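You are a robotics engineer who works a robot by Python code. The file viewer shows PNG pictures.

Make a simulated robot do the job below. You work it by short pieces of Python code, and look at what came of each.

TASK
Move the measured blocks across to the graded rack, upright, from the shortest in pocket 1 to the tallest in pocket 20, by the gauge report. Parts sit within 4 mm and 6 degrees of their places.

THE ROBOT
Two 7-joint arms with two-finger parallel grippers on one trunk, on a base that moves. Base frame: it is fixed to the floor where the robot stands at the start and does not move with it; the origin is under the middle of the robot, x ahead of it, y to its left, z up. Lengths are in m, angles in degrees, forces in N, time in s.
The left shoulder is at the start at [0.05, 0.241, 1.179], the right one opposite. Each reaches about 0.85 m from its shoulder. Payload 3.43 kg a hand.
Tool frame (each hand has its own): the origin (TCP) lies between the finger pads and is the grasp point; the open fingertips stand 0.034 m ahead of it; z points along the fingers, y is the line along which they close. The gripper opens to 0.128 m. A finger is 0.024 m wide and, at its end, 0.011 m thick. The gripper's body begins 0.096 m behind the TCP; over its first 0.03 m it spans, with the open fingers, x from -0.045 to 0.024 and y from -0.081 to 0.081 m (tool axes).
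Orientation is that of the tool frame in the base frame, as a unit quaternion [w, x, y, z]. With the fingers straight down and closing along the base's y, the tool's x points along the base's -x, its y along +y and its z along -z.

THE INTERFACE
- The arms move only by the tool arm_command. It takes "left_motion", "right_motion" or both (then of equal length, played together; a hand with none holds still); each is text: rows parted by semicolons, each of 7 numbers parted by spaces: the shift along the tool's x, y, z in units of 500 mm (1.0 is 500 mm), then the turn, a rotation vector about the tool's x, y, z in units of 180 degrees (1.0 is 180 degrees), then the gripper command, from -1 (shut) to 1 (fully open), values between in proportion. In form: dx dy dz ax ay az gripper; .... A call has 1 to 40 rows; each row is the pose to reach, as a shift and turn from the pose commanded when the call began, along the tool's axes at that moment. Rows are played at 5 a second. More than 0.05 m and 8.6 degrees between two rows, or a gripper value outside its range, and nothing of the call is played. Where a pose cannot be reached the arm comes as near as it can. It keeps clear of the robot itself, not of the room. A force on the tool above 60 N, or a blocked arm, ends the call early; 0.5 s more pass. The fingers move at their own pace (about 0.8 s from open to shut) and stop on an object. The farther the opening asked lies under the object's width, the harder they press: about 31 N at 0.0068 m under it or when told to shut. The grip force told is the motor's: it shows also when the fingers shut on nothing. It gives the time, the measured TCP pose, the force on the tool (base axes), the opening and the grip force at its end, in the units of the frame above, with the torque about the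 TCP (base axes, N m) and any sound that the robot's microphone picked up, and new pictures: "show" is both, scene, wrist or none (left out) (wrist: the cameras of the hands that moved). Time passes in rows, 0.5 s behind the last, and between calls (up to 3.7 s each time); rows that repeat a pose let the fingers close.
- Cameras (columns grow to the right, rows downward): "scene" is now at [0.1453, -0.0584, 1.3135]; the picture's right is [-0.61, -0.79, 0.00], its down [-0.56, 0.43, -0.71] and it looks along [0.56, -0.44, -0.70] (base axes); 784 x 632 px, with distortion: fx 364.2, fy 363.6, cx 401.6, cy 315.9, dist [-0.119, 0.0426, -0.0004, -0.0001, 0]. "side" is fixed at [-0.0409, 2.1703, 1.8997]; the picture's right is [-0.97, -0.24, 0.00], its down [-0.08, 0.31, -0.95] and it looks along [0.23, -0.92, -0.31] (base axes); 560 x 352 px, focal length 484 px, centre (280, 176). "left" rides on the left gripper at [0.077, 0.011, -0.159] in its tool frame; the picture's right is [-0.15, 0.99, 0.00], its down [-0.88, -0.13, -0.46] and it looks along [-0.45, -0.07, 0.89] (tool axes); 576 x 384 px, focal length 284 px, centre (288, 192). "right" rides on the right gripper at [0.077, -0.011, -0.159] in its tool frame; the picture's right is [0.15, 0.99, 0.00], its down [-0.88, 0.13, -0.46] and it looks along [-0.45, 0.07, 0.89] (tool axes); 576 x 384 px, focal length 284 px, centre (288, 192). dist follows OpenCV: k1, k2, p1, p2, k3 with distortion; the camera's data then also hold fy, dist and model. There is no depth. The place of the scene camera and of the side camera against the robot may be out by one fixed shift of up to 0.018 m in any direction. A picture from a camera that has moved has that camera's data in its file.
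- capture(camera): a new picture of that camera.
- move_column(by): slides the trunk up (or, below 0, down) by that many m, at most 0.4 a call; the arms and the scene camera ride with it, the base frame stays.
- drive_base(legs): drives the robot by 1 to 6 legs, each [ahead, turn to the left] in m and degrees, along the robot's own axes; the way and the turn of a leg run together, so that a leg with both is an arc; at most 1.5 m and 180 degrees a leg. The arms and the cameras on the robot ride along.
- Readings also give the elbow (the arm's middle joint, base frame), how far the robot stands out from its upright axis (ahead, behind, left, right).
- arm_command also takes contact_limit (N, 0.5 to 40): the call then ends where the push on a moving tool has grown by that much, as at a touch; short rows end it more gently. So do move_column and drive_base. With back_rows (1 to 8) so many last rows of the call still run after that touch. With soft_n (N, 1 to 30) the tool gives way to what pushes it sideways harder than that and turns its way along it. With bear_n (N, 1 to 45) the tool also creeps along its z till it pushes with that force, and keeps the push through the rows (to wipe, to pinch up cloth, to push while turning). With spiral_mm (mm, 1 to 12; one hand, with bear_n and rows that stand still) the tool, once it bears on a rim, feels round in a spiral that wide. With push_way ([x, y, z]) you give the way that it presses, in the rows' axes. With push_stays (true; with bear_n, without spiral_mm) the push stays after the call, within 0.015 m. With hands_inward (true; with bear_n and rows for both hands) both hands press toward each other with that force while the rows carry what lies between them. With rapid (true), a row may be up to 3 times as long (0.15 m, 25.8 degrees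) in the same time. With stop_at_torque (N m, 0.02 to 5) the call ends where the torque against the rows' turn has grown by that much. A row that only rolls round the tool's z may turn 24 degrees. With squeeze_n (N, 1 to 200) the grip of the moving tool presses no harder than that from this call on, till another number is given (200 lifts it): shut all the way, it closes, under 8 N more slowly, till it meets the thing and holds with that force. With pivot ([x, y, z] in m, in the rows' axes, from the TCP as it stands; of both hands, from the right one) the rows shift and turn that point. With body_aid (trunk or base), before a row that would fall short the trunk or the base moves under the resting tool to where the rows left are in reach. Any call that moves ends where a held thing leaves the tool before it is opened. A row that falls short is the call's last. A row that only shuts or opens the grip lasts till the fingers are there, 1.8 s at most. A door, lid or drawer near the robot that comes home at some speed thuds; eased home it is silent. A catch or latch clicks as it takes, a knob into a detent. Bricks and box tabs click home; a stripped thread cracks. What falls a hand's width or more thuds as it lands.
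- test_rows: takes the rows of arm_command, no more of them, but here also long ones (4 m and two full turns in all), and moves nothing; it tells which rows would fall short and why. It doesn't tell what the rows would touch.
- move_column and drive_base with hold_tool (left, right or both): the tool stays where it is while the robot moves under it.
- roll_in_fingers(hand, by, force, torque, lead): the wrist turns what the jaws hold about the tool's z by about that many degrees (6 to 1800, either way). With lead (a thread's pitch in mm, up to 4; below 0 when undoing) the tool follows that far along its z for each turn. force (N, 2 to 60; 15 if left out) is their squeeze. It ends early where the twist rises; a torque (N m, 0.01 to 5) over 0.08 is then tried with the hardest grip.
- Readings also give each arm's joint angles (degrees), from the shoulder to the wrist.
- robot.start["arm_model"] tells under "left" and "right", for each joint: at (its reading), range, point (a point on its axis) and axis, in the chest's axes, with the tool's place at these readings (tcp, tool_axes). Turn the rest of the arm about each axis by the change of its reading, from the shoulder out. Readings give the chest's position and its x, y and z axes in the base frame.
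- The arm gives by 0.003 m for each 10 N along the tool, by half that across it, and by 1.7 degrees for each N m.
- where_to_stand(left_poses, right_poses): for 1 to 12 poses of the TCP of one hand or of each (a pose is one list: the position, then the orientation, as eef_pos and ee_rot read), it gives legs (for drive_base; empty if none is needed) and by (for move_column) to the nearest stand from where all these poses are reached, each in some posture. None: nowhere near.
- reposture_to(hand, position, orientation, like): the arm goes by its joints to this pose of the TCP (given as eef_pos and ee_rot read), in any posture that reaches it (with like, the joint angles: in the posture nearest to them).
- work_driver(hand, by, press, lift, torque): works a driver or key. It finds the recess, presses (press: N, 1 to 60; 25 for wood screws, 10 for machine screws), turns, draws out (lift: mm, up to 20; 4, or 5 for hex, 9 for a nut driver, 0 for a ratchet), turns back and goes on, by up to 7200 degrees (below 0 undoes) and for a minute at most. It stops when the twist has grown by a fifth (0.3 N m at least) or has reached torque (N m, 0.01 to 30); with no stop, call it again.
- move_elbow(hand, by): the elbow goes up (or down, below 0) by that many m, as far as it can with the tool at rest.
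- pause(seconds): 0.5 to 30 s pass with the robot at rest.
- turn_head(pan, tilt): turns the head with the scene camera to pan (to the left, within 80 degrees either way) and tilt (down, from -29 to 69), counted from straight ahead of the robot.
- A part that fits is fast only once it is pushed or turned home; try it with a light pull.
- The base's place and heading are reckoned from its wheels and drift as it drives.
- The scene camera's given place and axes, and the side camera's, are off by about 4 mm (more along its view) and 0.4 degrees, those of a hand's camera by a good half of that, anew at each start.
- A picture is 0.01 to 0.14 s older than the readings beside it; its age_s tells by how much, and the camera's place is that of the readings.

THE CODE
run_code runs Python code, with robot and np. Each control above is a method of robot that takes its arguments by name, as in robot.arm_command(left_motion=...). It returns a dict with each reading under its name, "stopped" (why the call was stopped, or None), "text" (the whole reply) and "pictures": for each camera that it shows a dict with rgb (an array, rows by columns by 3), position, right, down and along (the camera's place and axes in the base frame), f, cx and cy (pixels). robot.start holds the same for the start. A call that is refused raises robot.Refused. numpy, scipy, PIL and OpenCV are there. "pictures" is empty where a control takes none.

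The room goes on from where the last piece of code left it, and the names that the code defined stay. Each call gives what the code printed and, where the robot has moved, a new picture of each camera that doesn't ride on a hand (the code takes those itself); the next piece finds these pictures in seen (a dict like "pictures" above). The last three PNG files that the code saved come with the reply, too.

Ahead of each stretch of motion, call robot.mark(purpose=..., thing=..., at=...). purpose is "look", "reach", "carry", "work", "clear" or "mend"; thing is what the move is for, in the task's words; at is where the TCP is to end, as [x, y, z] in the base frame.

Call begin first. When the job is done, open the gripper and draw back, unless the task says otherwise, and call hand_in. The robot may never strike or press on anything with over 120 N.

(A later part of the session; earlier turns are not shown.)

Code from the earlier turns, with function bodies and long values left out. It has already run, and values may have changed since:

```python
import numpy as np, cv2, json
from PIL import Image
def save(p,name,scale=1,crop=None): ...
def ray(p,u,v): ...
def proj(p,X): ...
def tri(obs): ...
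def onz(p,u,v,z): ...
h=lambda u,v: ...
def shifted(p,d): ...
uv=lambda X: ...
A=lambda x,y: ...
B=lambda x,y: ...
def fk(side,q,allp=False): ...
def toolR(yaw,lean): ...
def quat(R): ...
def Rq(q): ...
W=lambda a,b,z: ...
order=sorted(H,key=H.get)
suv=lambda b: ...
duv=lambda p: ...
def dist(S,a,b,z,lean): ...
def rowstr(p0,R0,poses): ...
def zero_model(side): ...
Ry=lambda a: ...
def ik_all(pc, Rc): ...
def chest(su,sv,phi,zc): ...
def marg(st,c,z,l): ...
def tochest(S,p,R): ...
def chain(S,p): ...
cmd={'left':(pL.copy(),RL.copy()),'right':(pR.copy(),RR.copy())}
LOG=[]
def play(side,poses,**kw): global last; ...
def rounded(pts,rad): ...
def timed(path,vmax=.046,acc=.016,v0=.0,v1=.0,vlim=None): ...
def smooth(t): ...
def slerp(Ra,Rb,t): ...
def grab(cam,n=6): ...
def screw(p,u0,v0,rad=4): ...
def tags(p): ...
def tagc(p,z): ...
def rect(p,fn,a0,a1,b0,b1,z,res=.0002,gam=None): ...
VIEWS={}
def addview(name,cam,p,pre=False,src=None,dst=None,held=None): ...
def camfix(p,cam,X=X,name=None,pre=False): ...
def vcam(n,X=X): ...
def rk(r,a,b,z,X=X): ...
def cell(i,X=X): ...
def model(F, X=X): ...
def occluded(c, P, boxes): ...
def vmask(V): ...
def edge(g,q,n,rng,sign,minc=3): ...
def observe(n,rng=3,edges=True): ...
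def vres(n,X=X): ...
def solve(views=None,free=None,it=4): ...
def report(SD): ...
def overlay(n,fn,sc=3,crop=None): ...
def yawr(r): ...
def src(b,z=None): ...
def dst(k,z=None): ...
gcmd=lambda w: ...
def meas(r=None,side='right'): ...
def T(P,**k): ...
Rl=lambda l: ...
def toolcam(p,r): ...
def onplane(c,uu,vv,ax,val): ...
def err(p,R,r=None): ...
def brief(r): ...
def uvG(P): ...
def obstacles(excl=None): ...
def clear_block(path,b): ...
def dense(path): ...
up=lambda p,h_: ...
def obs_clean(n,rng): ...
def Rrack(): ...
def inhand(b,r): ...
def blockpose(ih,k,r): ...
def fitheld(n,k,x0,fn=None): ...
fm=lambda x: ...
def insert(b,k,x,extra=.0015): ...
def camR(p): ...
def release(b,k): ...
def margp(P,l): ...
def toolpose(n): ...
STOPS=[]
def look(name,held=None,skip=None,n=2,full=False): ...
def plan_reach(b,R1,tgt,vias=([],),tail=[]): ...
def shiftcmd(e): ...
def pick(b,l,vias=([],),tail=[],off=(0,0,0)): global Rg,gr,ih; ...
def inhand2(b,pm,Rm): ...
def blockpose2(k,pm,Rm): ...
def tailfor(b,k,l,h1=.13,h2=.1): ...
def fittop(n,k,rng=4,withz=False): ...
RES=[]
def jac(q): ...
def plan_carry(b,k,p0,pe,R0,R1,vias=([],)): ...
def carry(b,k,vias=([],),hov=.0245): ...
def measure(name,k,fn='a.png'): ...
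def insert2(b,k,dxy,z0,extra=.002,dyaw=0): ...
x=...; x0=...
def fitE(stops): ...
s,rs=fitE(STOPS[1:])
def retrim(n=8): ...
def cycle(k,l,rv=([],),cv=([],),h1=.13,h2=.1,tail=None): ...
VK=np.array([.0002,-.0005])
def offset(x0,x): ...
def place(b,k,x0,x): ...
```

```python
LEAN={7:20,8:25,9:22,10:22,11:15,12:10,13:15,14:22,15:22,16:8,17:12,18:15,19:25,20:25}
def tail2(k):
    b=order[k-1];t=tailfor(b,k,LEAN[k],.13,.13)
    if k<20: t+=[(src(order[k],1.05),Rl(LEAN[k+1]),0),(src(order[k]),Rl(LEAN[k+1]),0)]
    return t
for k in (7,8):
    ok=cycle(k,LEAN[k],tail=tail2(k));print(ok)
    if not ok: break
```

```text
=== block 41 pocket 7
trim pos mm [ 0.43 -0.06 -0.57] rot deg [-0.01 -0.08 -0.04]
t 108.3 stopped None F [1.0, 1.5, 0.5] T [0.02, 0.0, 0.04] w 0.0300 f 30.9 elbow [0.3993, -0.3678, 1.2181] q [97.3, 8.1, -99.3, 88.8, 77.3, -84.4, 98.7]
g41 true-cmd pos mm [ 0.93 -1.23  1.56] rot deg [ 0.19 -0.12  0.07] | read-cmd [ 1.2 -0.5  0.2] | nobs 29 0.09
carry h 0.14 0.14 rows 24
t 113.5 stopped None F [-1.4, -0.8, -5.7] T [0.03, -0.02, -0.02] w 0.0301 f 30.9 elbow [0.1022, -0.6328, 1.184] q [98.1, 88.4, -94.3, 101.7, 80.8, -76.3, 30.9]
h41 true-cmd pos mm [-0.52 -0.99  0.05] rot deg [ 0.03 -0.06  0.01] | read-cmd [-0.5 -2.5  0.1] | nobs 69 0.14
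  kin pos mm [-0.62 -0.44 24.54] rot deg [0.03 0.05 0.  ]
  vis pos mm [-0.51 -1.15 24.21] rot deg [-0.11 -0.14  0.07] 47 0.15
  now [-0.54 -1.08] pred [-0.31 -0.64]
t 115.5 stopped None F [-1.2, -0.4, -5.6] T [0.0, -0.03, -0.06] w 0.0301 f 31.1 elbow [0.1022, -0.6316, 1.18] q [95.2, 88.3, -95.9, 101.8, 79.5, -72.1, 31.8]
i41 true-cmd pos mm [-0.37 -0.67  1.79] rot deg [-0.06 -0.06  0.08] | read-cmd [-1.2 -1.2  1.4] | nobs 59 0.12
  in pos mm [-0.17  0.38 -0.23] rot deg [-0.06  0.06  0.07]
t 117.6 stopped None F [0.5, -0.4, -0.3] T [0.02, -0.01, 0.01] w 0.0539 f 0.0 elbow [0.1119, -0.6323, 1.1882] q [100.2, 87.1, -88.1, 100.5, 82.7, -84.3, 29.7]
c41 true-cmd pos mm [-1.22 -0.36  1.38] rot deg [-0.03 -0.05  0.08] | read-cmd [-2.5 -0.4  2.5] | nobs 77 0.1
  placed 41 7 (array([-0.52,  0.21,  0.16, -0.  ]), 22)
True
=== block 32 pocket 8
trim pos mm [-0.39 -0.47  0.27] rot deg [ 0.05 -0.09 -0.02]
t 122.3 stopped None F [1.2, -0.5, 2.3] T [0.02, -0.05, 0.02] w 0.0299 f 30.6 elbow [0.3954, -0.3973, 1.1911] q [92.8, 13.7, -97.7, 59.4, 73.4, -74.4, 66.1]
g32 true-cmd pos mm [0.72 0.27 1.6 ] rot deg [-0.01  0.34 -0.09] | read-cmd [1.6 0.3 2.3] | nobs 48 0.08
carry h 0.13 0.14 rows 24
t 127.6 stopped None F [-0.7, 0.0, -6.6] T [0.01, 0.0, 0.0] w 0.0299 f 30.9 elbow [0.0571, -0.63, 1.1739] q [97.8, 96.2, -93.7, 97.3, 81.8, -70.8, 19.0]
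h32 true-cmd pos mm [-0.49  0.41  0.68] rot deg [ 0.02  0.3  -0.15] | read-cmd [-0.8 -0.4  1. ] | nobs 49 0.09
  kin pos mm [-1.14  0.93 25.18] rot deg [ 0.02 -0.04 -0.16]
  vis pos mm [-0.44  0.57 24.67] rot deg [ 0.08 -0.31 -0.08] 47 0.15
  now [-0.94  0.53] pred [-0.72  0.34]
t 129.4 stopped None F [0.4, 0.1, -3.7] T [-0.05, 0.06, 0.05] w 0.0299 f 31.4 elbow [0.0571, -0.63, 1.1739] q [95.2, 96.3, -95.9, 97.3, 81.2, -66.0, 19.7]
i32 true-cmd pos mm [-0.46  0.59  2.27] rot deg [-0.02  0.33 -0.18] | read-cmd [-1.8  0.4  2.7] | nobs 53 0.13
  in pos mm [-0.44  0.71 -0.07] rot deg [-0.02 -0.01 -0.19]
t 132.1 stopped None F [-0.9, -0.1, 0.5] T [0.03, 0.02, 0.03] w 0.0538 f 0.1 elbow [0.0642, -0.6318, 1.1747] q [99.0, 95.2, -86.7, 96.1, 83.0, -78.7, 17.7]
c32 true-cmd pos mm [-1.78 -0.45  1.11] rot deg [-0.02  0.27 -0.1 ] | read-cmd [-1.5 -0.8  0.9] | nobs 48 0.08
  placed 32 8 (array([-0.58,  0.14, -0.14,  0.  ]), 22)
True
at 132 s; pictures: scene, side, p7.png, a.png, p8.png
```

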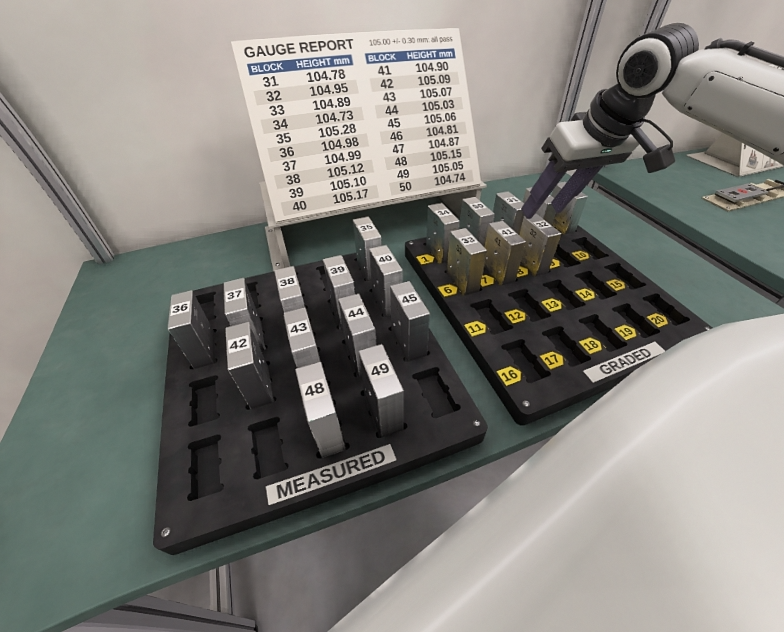

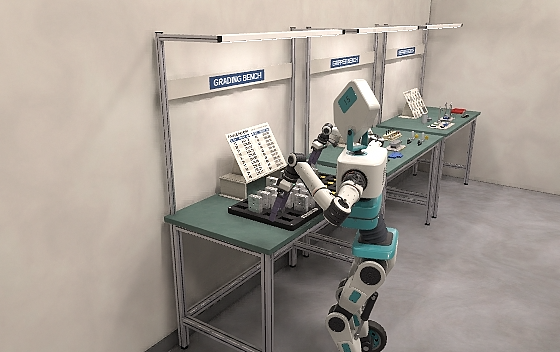

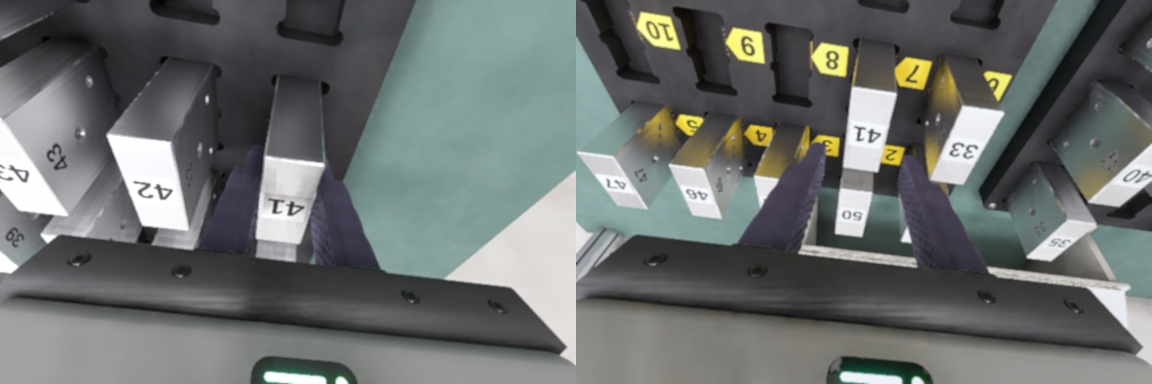

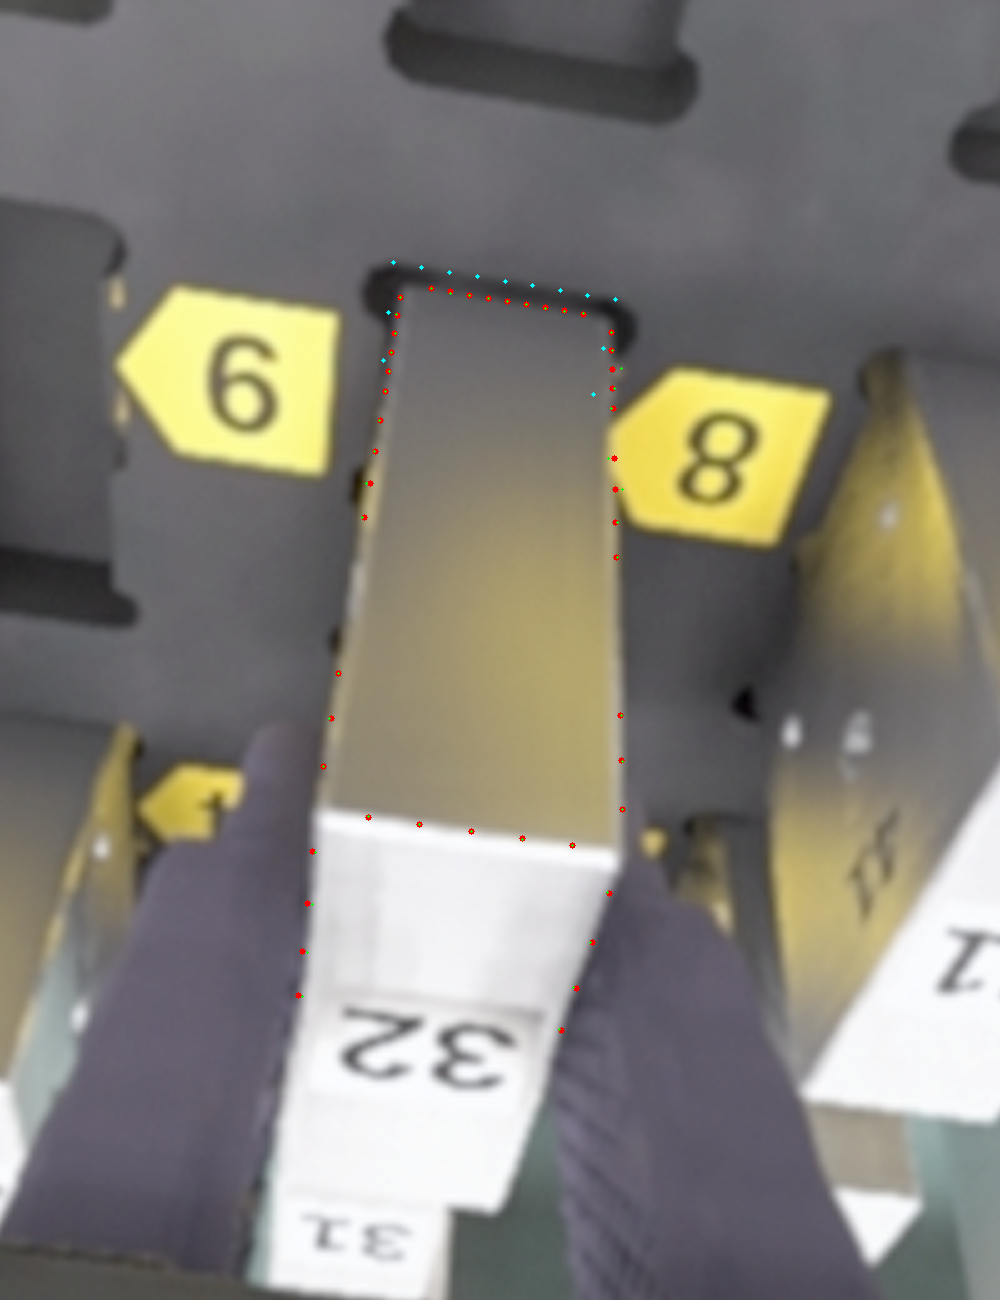

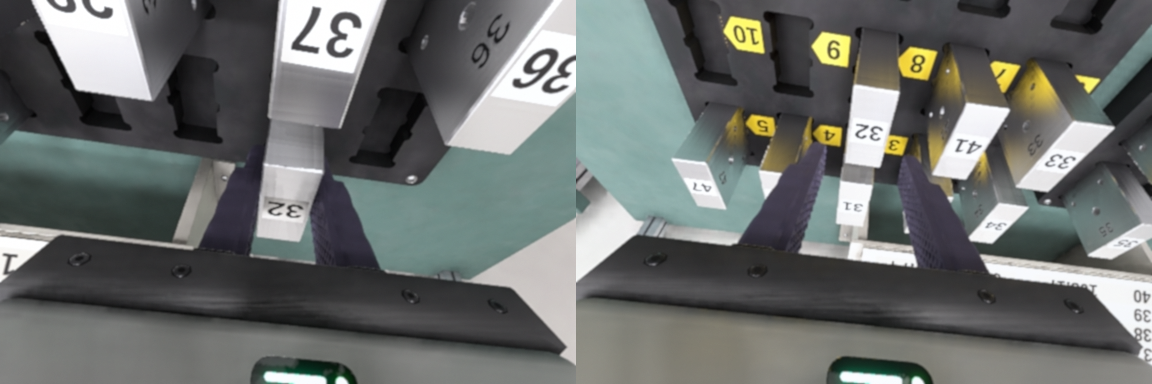

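```python
VK=np.array([0,-.0005]);insert2.__defaults__=(.0026,0)
for k in (9,10,11):
    ok=cycle(k,LEAN[k],tail=tail2(k));print(ok)
    if not ok or min(r_['right_elbow'][2] for r_ in LOG[-4:])<1.08: break
```

```text
=== block 36 pocket 9
trim pos mm [-0.33 -0.09  0.89] rot deg [-0.    0.15 -0.07]
t 138.1 stopped None F [-1.7, 0.2, -2.1] T [0.02, -0.05, 0.01] w 0.0299 f 31.0 elbow [0.4034, -0.3572, 1.1884] q [91.4, 6.7, -93.8, 69.3, 70.9, -83.2, 81.0]
g36 true-cmd pos mm [-0.66 -0.69 -3.35] rot deg [ 0.05  0.19 -0.03] | read-cmd [-1.5 -0.7 -3.8] | nobs 37 0.23
carry h 0.14 0.14 rows 27
t 143.8 stopped None F [0.9, -0.8, -5.1] T [-0.03, -0.01, 0.0] w 0.0299 f 31.1 elbow [0.0569, -0.6332, 1.1741] q [89.5, 96.0, -86.1, 82.3, 88.5, -71.5, 3.1]
h36 true-cmd pos mm [ 0.08 -0.64 -0.75] rot deg [ 0.13  0.07 -0.03] | read-cmd [ 0.2 -1.1 -1.3] | nobs 39 0.08
  kin pos mm [-0.02  0.04 23.75] rot deg [ 0.13 -0.12 -0.04]
  vis pos mm [ 1.33 -0.71 23.25] rot deg [-0.06 -0.22  0.05] 46 0.17
  now [ 0.11 -0.63] pred [ 0.07 -0.35]
t 145.7 stopped None F [1.1, -0.4, -0.5] T [-0.01, 0.07, 0.0] w 0.0299 f 31.2 elbow [0.0569, -0.6332, 1.1741] q [87.1, 96.1, -88.4, 82.5, 89.3, -66.7, 3.3]
i36 true-cmd pos mm [ 0.39 -0.17  2.25] rot deg [-0.    0.04  0.  ] | read-cmd [-1.  -1.1  3.1] | nobs 40 0.15
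  in pos mm [0.26 0.67 0.02] rot deg [-0.   -0.15 -0.  ]
t 148.7 stopped None F [0.3, -0.6, -0.2] T [-0.01, -0.01, 0.02] w 0.0540 f 0.1 elbow [0.0683, -0.6351, 1.1798] q [90.9, 94.6, -79.2, 80.8, 87.1, -79.7, 2.7]
c36 true-cmd pos mm [ 1.15 -0.21 -1.91] rot deg [ 0.16  0.13 -0.01] | read-cmd [ 1.4 -0.6 -1.5] | nobs 29 0.09
  placed 36 9 (array([ 0.94, -0.34,  0.17,  0.  ]), 22)
True
=== block 37 pocket 10
trim pos mm [ 0.06 -0.06 -0.89] rot deg [ 0.02  0.13 -0.02]
t 154.1 stopped None F [-0.5, 1.1, 0.5] T [-0.07, -0.03, 0.02] w 0.0299 f 31.4 elbow [0.3831, -0.4368, 1.164] q [87.4, 21.3, -87.1, 86.2, 65.5, -88.3, 81.1]
g37 true-cmd pos mm [-2.5  -1.05 -1.66] rot deg [ 0.01 -0.27  0.31] | read-cmd [-1.4 -1.1 -1.8] | nobs 64 0.21
carry h 0.14 0.14 rows 27
t 160.4 stopped None F [0.5, 0.1, -5.6] T [0.02, 0.04, 0.01] w 0.0299 f 30.8 elbow [0.075, -0.6306, 1.1796] q [80.2, 94.1, -76.8, 65.3, 94.1, -71.7, -13.0]
h37 true-cmd pos mm [ 0.97 -0.65  1.01] rot deg [ 0.01 -0.16  0.28] | read-cmd [ 0.9 -1.5  2.1] | nobs 22 0.1
  kin pos mm [ 1.2  -0.13 25.51] rot deg [0.01 0.11 0.28]
  vis pos mm [ 2.18 -0.5  25.14] rot deg [ 0.07 -0.11  0.37] 47 0.2
  now [ 1.26 -0.54] pred [ 0.82 -0.25]
t 162.3 stopped None F [0.3, -1.4, -2.0] T [0.02, 0.08, 0.01] w 0.0299 f 31.6 elbow [0.0687, -0.6311, 1.1794] q [77.5, 94.4, -79.8, 65.8, 96.8, -66.5, -13.3]
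i37 true-cmd pos mm [ 1.18 -0.35  3.43] rot deg [-0.07 -0.41  0.23] | read-cmd [1.2 0.4 1.8] | nobs 24 0.16
  in pos mm [0.95 0.31 0.34] rot deg [-0.07 -0.14  0.22]
t 165.1 stopped None F [-0.7, -0.4, -0.7] T [-0.03, -0.01, 0.0] w 0.0538 f 0.1 elbow [0.0757, -0.6342, 1.1823] q [82.3, 93.1, -69.5, 64.2, 89.6, -80.0, -12.9]
c37 true-cmd pos mm [ 0.79 -0.63  0.1 ] rot deg [-0.01 -0.27  0.33] | read-cmd [-0.3 -0.4  0.6] | nobs 17 0.07
  placed 37 10 (array([ 1.11,  0.12,  0.34, -0.  ]), 22)
True
=== block 44 pocket 11
trim pos mm [ 0.66 -0.51 -0.56] rot deg [-0.03 -0.14  0.17]
t 170.1 stopped None F [-0.2, -1.2, 0.5] T [0.0, -0.03, 0.0] w 0.0300 f 30.9 elbow [0.2887, -0.5633, 1.1525] q [83.6, 50.4, -80.6, 120.3, 73.6, -94.7, 84.7]
g44 true-cmd pos mm [0.65 0.43 0.36] rot deg [ 0.04 -0.07  0.02] | read-cmd [ 0.3  1.1 -0. ] | nobs 64 0.21
carry h 0.14 0.13 rows 17
t 174.0 stopped None F [-0.3, -0.3, -6.0] T [0.01, 0.01, 0.0] w 0.0301 f 30.8 elbow [0.085, -0.6325, 1.176] q [85.3, 91.3, -78.0, 124.3, 82.7, -86.2, 49.5]
h44 true-cmd pos mm [1.25 0.94 1.14] rot deg [-0.05  0.01  0.07] | read-cmd [0.7 0.6 1.2] | nobs 86 0.11
  kin pos mm [ 1.23  1.37 25.64] rot deg [-0.05  0.08  0.06]
  vis pos mm [ 1.64  0.8  25.14] rot deg [-0.04  0.04  0.12] 47 0.19
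  now [1.17 0.82] pred [0.61 0.4 ]
t 175.8 stopped None F [0.7, -1.5, 1.4] T [0.06, 0.05, 0.04] w 0.0301 f 30.4 elbow [0.0827, -0.6368, 1.1725] q [82.1, 91.9, -80.3, 124.8, 79.7, -81.7, 50.2]
i44 true-cmd pos mm [0.72 0.67 3.17] rot deg [-0.07 -0.02  0.05] | read-cmd [0.4 1.6 3.5] | nobs 67 0.11
  in pos mm [0.13 0.67 0.  ] rot deg [-0.07  0.05  0.04]
t 178.3 stopped None F [0.1, 0.0, 0.1] T [0.01, 0.01, -0.05] w 0.0537 f 0.0 elbow [0.0972, -0.6317, 1.178] q [87.7, 89.7, -71.7, 122.3, 87.2, -93.7, 48.4]
c44 true-cmd pos mm [ 2.15  0.37 -0.43] rot deg [-0.02  0.03  0.11] | read-cmd [ 2.   0.4 -0.8] | nobs 108 0.14
  placed 44 11 (array([ 0.25,  0.11,  0.13, -0.  ]), 22)
True
at 178 s; pictures: scene, side, p10.png, a.png, p11.png
```

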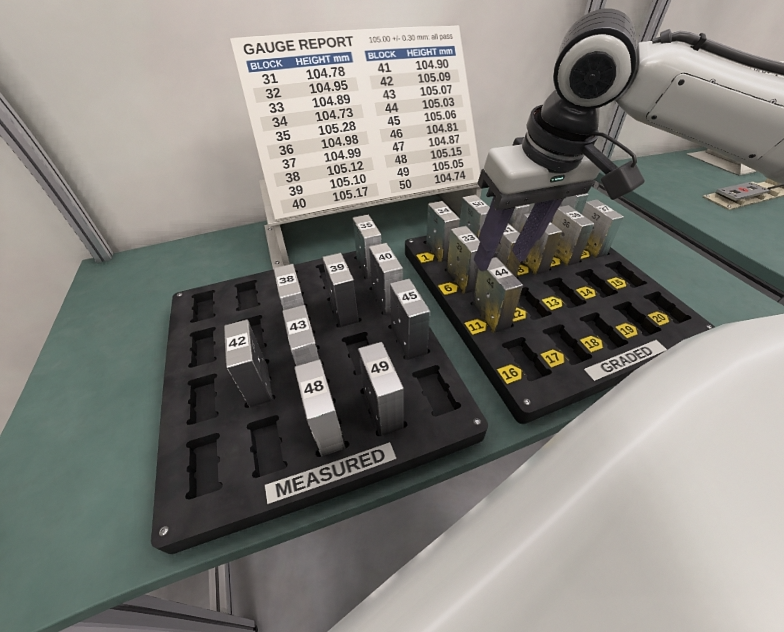

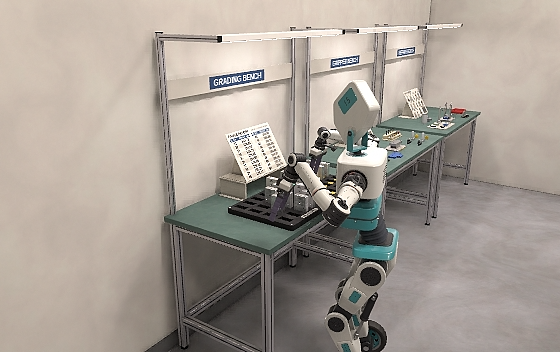

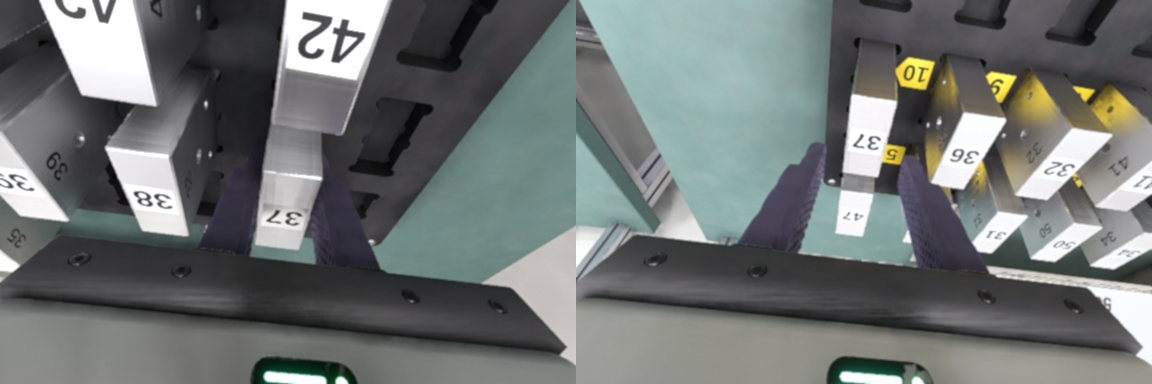

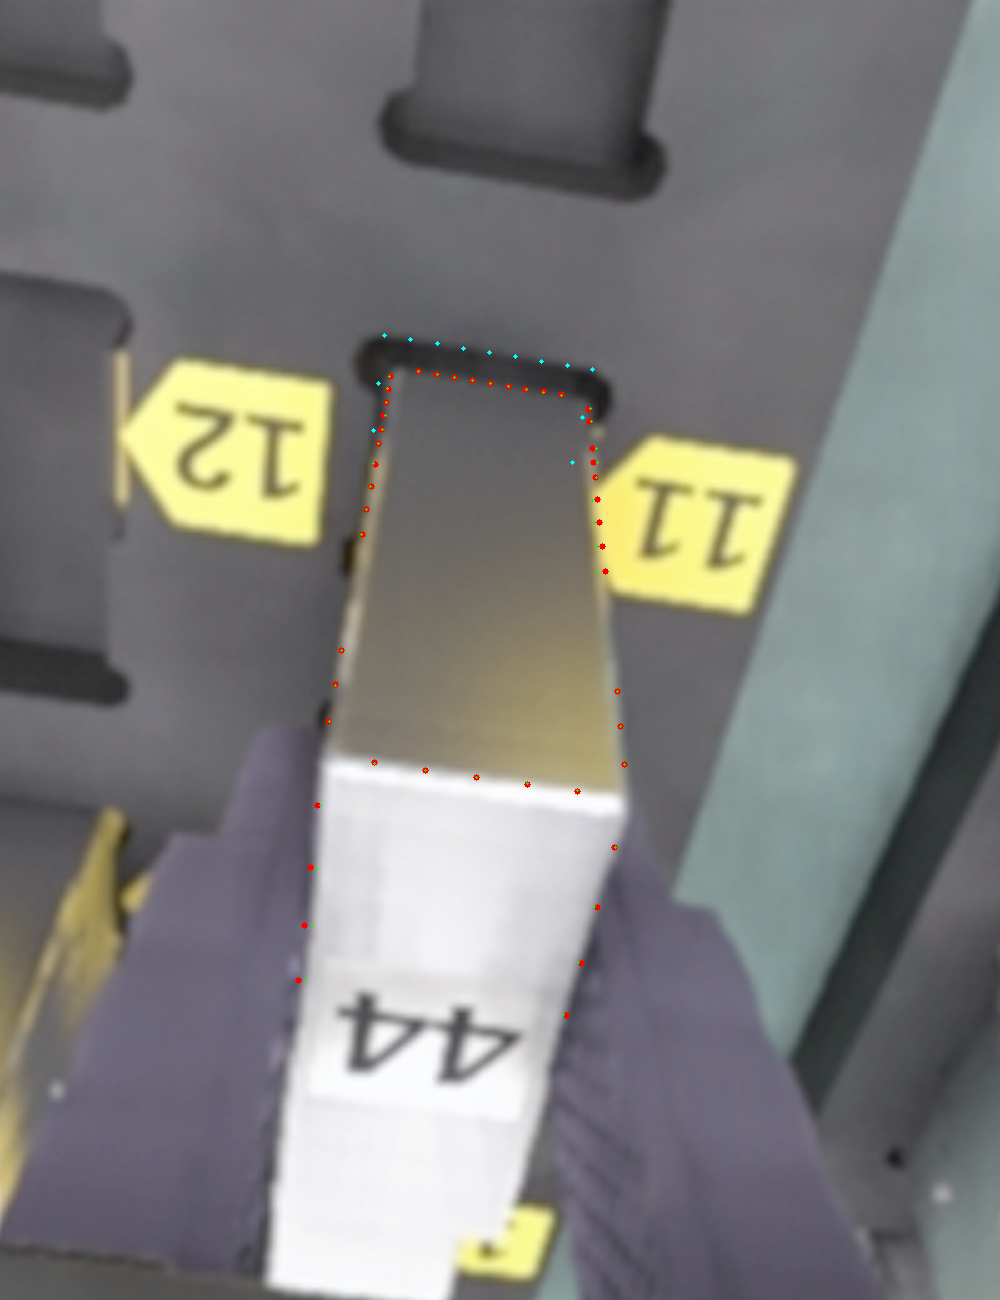

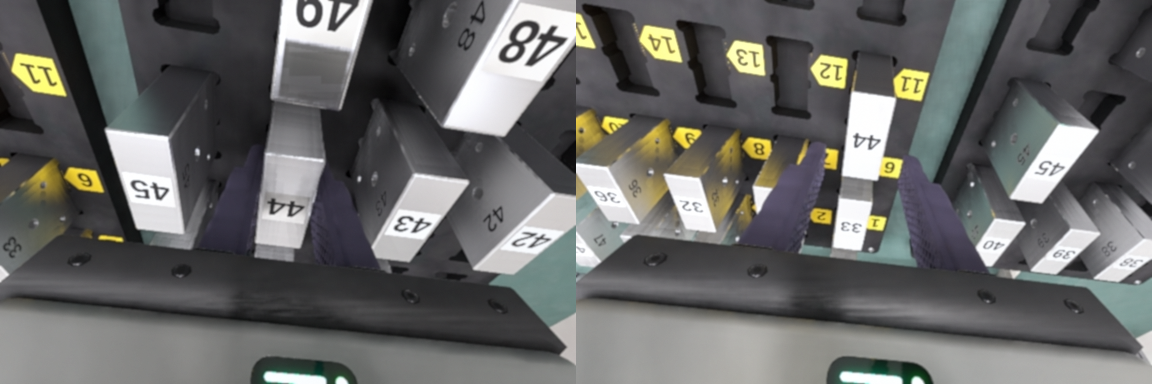

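```python
_carry=carry
def carry(b,k,vias=([],)): return _carry(b,k,vias,hov=.0248+.5*max(0,-STOPS[-1][3][2]))
for k in (12,13):
    ok=cycle(k,LEAN[k],tail=tail2(k));print(ok)
    if not ok or min(r_['right_elbow'][2] for r_ in LOG[-4:])<1.08: break
```

```text
=== block 49 pocket 12
trim pos mm [0.41 0.19 0.37] rot deg [-0.02 -0.07  0.07]
t 182.0 stopped None F [0.3, -0.3, 0.0] T [0.02, -0.01, 0.08] w 0.0301 f 30.7 elbow [0.2916, -0.5641, 1.1658] q [88.2, 50.7, -84.7, 135.5, 82.2, -95.5, 100.8]
g49 true-cmd pos mm [-1.84  0.33 -1.64] rot deg [ 0.01  0.11 -0.09] | read-cmd [-1.6 -0.2 -0.6] | nobs 62 0.14
carry h 0.13 0.14 rows 19
t 186.7 stopped None F [-0.1, -0.5, -5.7] T [-0.01, 0.0, 0.0] w 0.0301 f 30.9 elbow [0.0484, -0.6306, 1.1759] q [89.3, 97.8, -82.0, 115.0, 87.6, -88.4, 34.0]
h49 true-cmd pos mm [-0.48  1.52 -0.09] rot deg [-0.02  0.18 -0.14] | read-cmd [-0.4 -0.  -0.1] | nobs 75 0.1
  kin pos mm [-0.74  1.99 25.52] rot deg [-0.02  0.07 -0.15]
  vis pos mm [-0.57  1.12 25.17] rot deg [-0.18  0.09 -0.06] 47 0.18
  now [-0.85  1.23] pred [-0.63  0.55]
t 188.6 stopped None F [0.4, -0.1, -0.2] T [0.09, 0.07, 0.01] w 0.0301 f 30.6 elbow [0.0506, -0.631, 1.1758] q [86.6, 98.3, -84.5, 115.2, 85.8, -83.4, 34.0]
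i49 true-cmd pos mm [-0.57  0.68  2.76] rot deg [-0.09  0.09 -0.14] | read-cmd [ 0.4 -0.5  2.8] | nobs 65 0.1
  in pos mm [-0.07  0.5   0.21] rot deg [-0.09 -0.02 -0.15]
t 191.7 stopped None F [0.5, -1.0, -0.2] T [0.0, 0.01, 0.01] w 0.0539 f 0.1 elbow [0.0596, -0.6309, 1.1764] q [90.7, 96.4, -75.1, 113.2, 90.6, -96.1, 33.4]
c49 true-cmd pos mm [-1.29  0.59 -0.65] rot deg [-0.02  0.18 -0.17] | read-cmd [-1.3  1.3 -0.2] | nobs 95 0.12
  placed 49 12 (array([ 0.27, -0.21, -0.17, -0.  ]), 22)
True
=== block 45 pocket 13
trim pos mm [-0.15  0.61 -0.37] rot deg [-0.02  0.1  -0.06]
t 195.6 stopped None F [0.6, 0.2, -0.2] T [-0.04, 0.02, 0.0] w 0.0296 f 30.9 elbow [0.2196, -0.6059, 1.1591] q [83.6, 65.6, -80.3, 125.6, 75.7, -91.1, 75.9]
g45 true-cmd pos mm [-0.71  0.62  1.21] rot deg [ 0.05  0.06 -0.15] | read-cmd [-0.6  1.   0.9] | nobs 46 0.16
carry h 0.13 0.14 rows 18
t 200.3 stopped None F [0.0, -0.2, -6.5] T [-0.01, -0.01, 0.02] w 0.0296 f 31.7 elbow [0.002, -0.6169, 1.1749] q [90.0, 106.9, -83.0, 109.3, 87.5, -82.6, 19.4]
h45 true-cmd pos mm [-0.23 -1.06 -0.56] rot deg [ 0.07  0.3  -0.16] | read-cmd [ 0.1 -1.3 -0.6] | nobs 61 0.09
  kin pos mm [-0.69 -0.45 24.23] rot deg [ 0.07  0.24 -0.17]
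  vis pos mm [-0.38 -1.26 23.78] rot deg [-0.13  0.17 -0.06] 46 0.18
  now [-0.77 -1.17] pred [-0.66 -0.69]
t 202.2 stopped None F [1.0, -0.7, -0.8] T [0.0, 0.09, 0.0] w 0.0296 f 31.7 elbow [0.0002, -0.6173, 1.1729] q [87.9, 107.2, -86.1, 110.0, 86.1, -77.6, 20.2]
i45 true-cmd pos mm [-0.89  0.39  2.35] rot deg [ 0.08  0.1  -0.13] | read-cmd [-3. -1.  3.] | nobs 63 0.12
  in pos mm [-0.37  1.7   0.03] rot deg [ 0.08  0.04 -0.14]
t 205.3 stopped None F [0.4, 0.4, 0.0] T [0.02, -0.08, 0.0] w 0.0539 f 0.1 elbow [0.0125, -0.6215, 1.1783] q [90.3, 105.1, -74.9, 107.7, 89.8, -90.7, 19.4]
c45 true-cmd pos mm [-0.99 -0.06 -0.14] rot deg [ 0.09  0.2  -0.16] | read-cmd [-1.5 -0.7  0.6] | nobs 69 0.07
  placed 45 13 (array([-0.25,  1.13, -0.02, -0.  ]), 22)
True
at 205 s; pictures: scene, side, p12.png, a.png, p13.png
```

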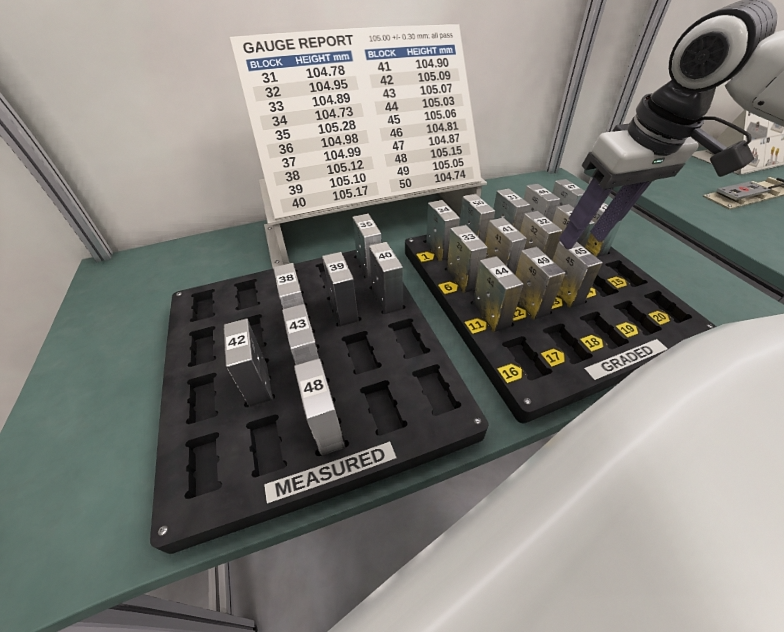

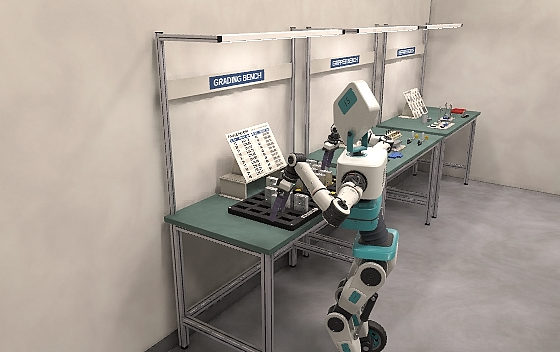

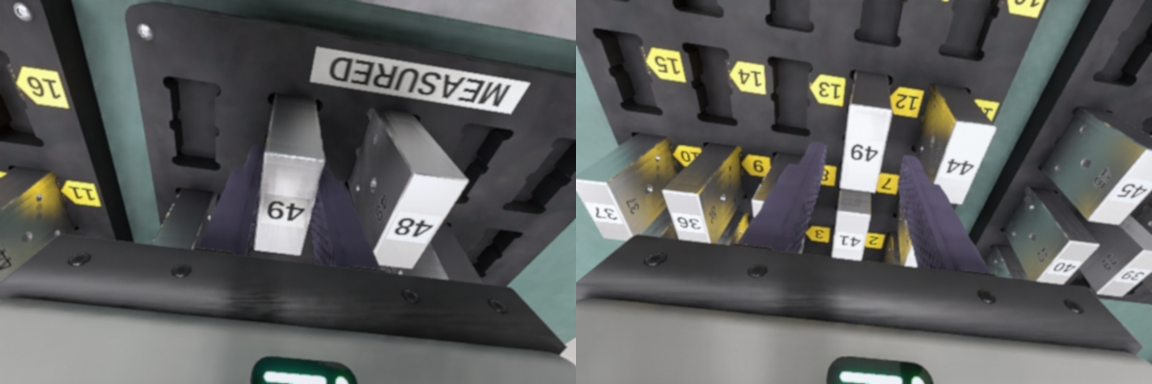

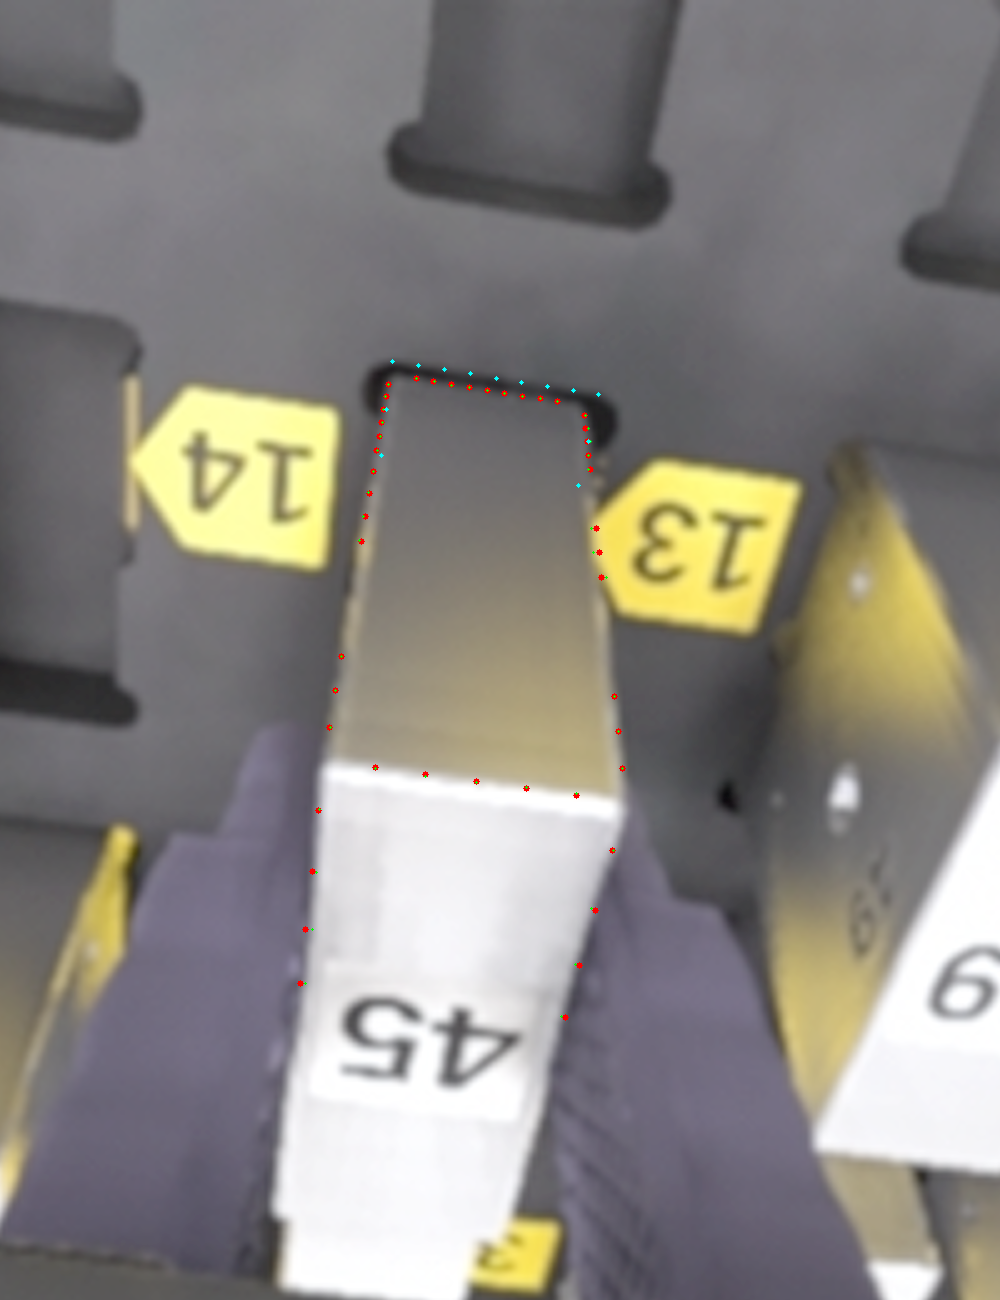

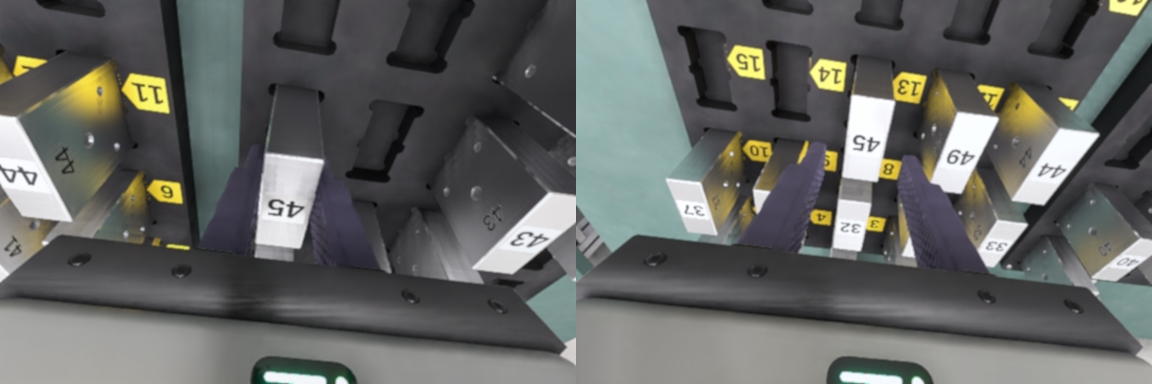

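```python
VK=np.array([0,-.0006]);LEAN[14]=18;LEAN[15]=18
for k in (14,15):
    ok=cycle(k,LEAN[k],tail=tail2(k));print(ok)
    if not ok or min(r_['right_elbow'][2] for r_ in LOG[-4:])<1.08: break
```

```text
=== block 43 pocket 14
trim pos mm [-0.87  0.02 -0.23] rot deg [ 0.03  0.1  -0.08]
t 210.0 stopped None F [-0.4, 0.6, 0.2] T [-0.08, 0.01, -0.03] w 0.0301 f 30.7 elbow [0.3437, -0.5078, 1.1681] q [88.1, 36.6, -87.1, 114.5, 71.1, -93.5, 93.5]
g43 true-cmd pos mm [-0.32 -0.95 -1.52] rot deg [ 0.09 -0.23  0.16] | read-cmd [-0.9 -1.2 -2.1] | nobs 74 0.14
carry h 0.11 0.14 rows 23
t 215.6 stopped None F [-0.3, 0.1, -5.8] T [-0.02, 0.01, -0.01] w 0.0302 f 31.1 elbow [-0.0165, -0.6125, 1.163] q [94.5, 110.8, -86.5, 98.9, 88.3, -79.7, 4.6]
h43 true-cmd pos mm [ 1.18 -0.87  0.27] rot deg [ 0.21 -0.11  0.15] | read-cmd [ 1.2 -1.9 -1. ] | nobs 41 0.13
  kin pos mm [ 1.34  0.03 25.83] rot deg [0.21 0.12 0.14]
  vis pos mm [ 1.71 -0.57 25.4 ] rot deg [0.1  0.09 0.22] 46 0.19
  now [ 1.27 -0.57] pred [ 0.74 -0.18]
t 217.5 stopped None F [0.3, -1.0, 1.6] T [-0.13, 0.01, -0.01] w 0.0302 f 30.8 elbow [-0.018, -0.6123, 1.1599] q [96.3, 111.4, -92.8, 99.8, 86.6, -75.2, 5.0]
i43 true-cmd pos mm [1.1  0.89 2.63] rot deg [-0.02 -0.28  0.18] | read-cmd [ 0.1 -0.5  2.6] | nobs 41 0.15
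  in pos mm [ 0.77  1.64 -0.1 ] rot deg [-0.02 -0.06  0.17]
t 220.6 stopped None F [-0.1, -0.4, 1.6] T [0.0, -0.02, 0.02] w 0.0538 f 0.1 elbow [-0.0095, -0.6134, 1.1616] q [96.8, 109.8, -80.8, 98.6, 88.5, -87.5, 4.9]
c43 true-cmd pos mm [-1.44  1.49 -0.92] rot deg [-0.01 -0.28  0.3 ] | read-cmd [-1.1  0.6 -1.2] | nobs 37 0.09
  placed 43 14 (array([0.82, 1.16, 0.27, 0.  ]), 22)
True
=== block 42 pocket 15
trim pos mm [ 0.23 -0.   -0.32] rot deg [ 0.04 -0.09  0.07]
t 225.9 stopped None F [-0.1, -1.2, -0.2] T [0.04, 0.03, -0.05] w 0.0300 f 30.8 elbow [0.382, -0.4385, 1.1751] q [91.5, 22.1, -90.2, 102.2, 73.3, -92.1, 96.4]
g42 true-cmd pos mm [ 0.2   0.88 -0.78] rot deg [ 0.1  -0.21  0.02] | read-cmd [ 0.4  0.7 -0.2] | nobs 63 0.12
carry h 0.11 0.14 rows 26
t 231.6 stopped None F [-0.4, -0.1, -5.7] T [-0.02, -0.01, 0.0] w 0.0301 f 30.9 elbow [-0.0103, -0.6146, 1.1593] q [97.1, 109.3, -87.6, 83.3, 89.7, -80.8, -9.7]
h42 true-cmd pos mm [ 0.21 -0.52 -0.02] rot deg [ 0.03 -0.16  0.02] | read-cmd [ 0.7 -0.2  0.1] | nobs 23 0.1
  kin pos mm [ 0.45  0.13 25.17] rot deg [0.03 0.05 0.01]
  vis pos mm [ 0.77 -0.67 24.99] rot deg [-0.13  0.    0.12] 47 0.23
  now [ 0.37 -0.61] pred [ 0.28 -0.38]
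t 233.5 stopped None F [0.6, -1.3, -0.3] T [0.03, 0.14, 0.03] w 0.0301 f 30.5 elbow [-0.0109, -0.613, 1.1596] q [96.0, 109.8, -91.7, 83.5, 90.6, -75.7, -10.0]
i42 true-cmd pos mm [ 0.98 -0.9   2.58] rot deg [-0.06 -0.32  0.08] | read-cmd [ 2.  -1.5  2. ] | nobs 22 0.13
  in pos mm [ 1.18 -0.01 -0.01] rot deg [-0.06 -0.11  0.07]
t 236.0 stopped None F [0.4, -0.2, 0.2] T [0.0, 0.01, -0.05] w 0.0539 f 0.0 elbow [0.0006, -0.6175, 1.1654] q [95.9, 107.7, -78.8, 81.9, 88.9, -88.4, -9.5]
c42 true-cmd pos mm [-0.04  0.68  0.48] rot deg [ 0.15 -0.3   0.08] | read-cmd [-0.2 -0.1  0.2] | nobs 23 0.07
  placed 42 15 (array([ 0.93, -0.47,  0.26, -0.  ]), 22)
True
at 236 s; pictures: scene, side, p14.png, a.png, p15.png
```

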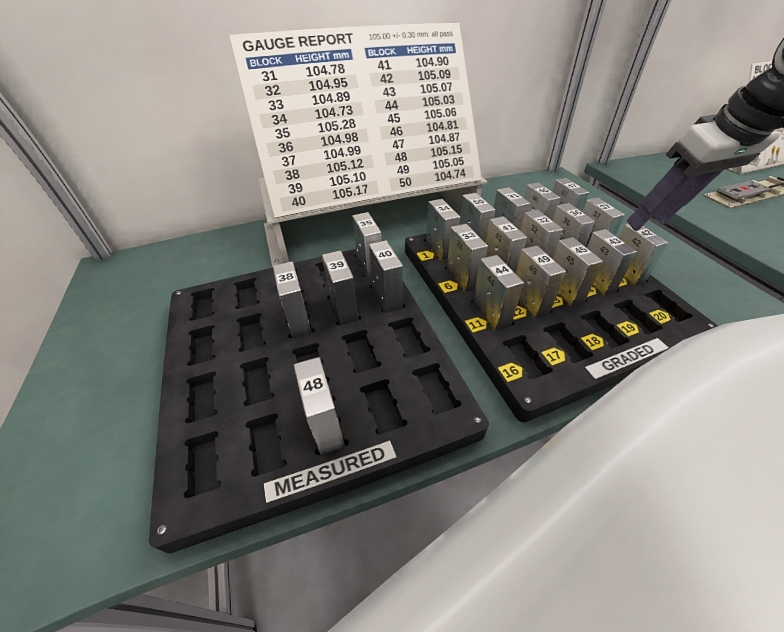

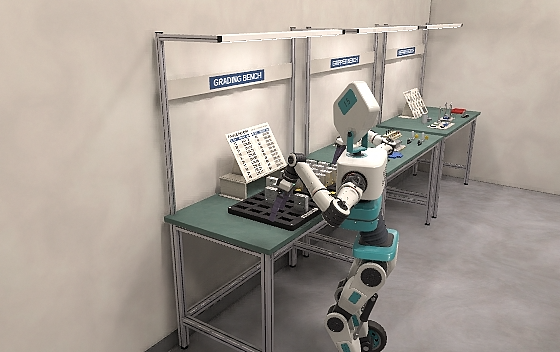

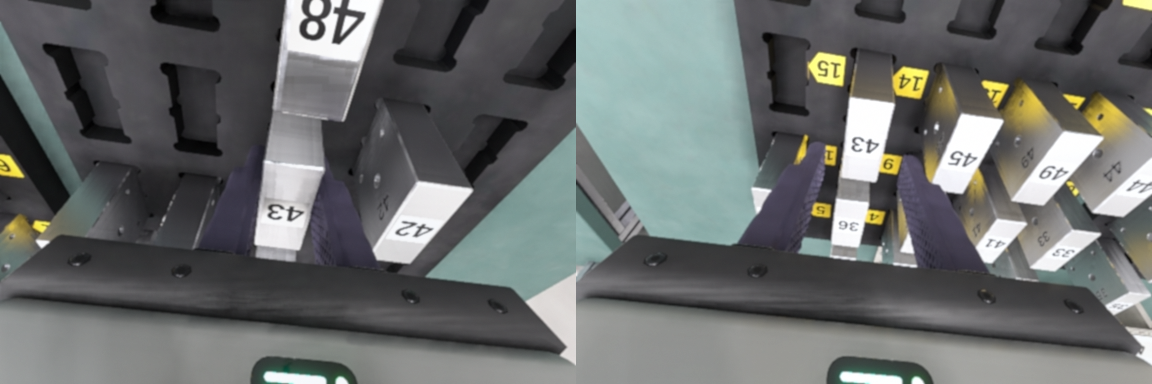

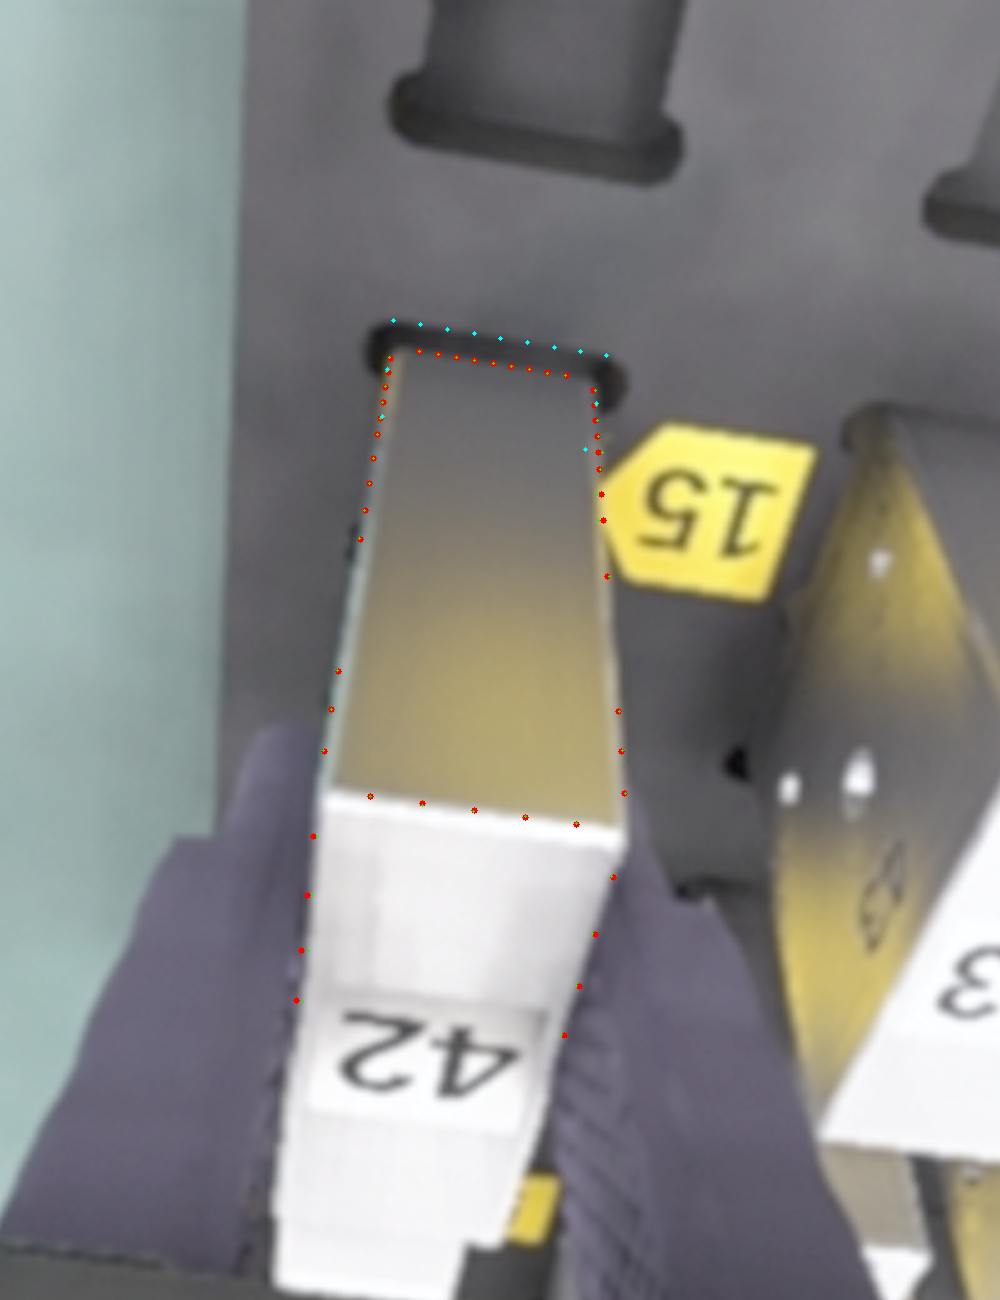

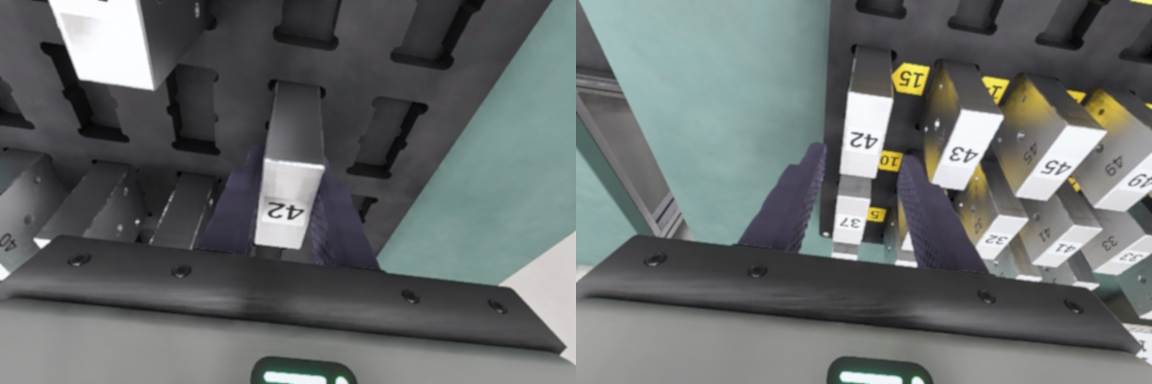

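```python
for k in range(16,21):
    b=order[k-1];out=[]
    for l in (3,6,9,12,15,20):
        R=Rl(l);P=[(src(39,1.05),Rl(8),0),(src(b,1.05),R,0),(src(b),R,0),(up(src(b),.135),R,0),(up(dst(k),.135),R,0),(dst(k),R,0),(up(dst(k),.072),R,0),(up(dst(k),.096),R,0)]
        if k<20: P+=[(src(order[k],1.05),Rl(10),0),(src(order[k]),Rl(10),0)]
        t=T(P);out.append((l,'ok' if 'every' in t else t[28:85]))
    print(k,b,out)
```

```text
16 39 [(3, 'ok'), (6, 'ok'), (9, 'ok'), (12, 'ok'), (15, 'ok'), (20, ' row 6, 7 (row 6: joint 4 at its end (1 is at the shoulde')]
17 38 [(3, ' row 5, 6, 7 (row 5: joint 6 at its end (1 is at the shou'), (6, 'ok'), (9, 'ok'), (12, 'ok'), (15, 'ok'), (20, 'ok')]
18 48 [(3, ' row 5, 6, 7, 8, 9 (row 5: joint 6 at its end (1 is at th'), (6, 'ok'), (9, 'ok'), (12, 'ok'), (15, 'ok'), (20, 'ok')]
19 40 [(3, ' row 5, 6, 7, 8, 9 (row 5: joint 6 at its end (1 is at th'), (6, 'ok'), (9, 'ok'), (12, 'ok'), (15, 'ok'), (20, 'ok')]
20 35 [(3, ' row 5, 6, 7, 8 (row 5: joint 6 at its end (1 is at the s'), (6, 'ok'), (9, 'ok'), (12, 'ok'), (15, 'ok'), (20, 'ok')]
at 236 s; pictures: scene, side
```

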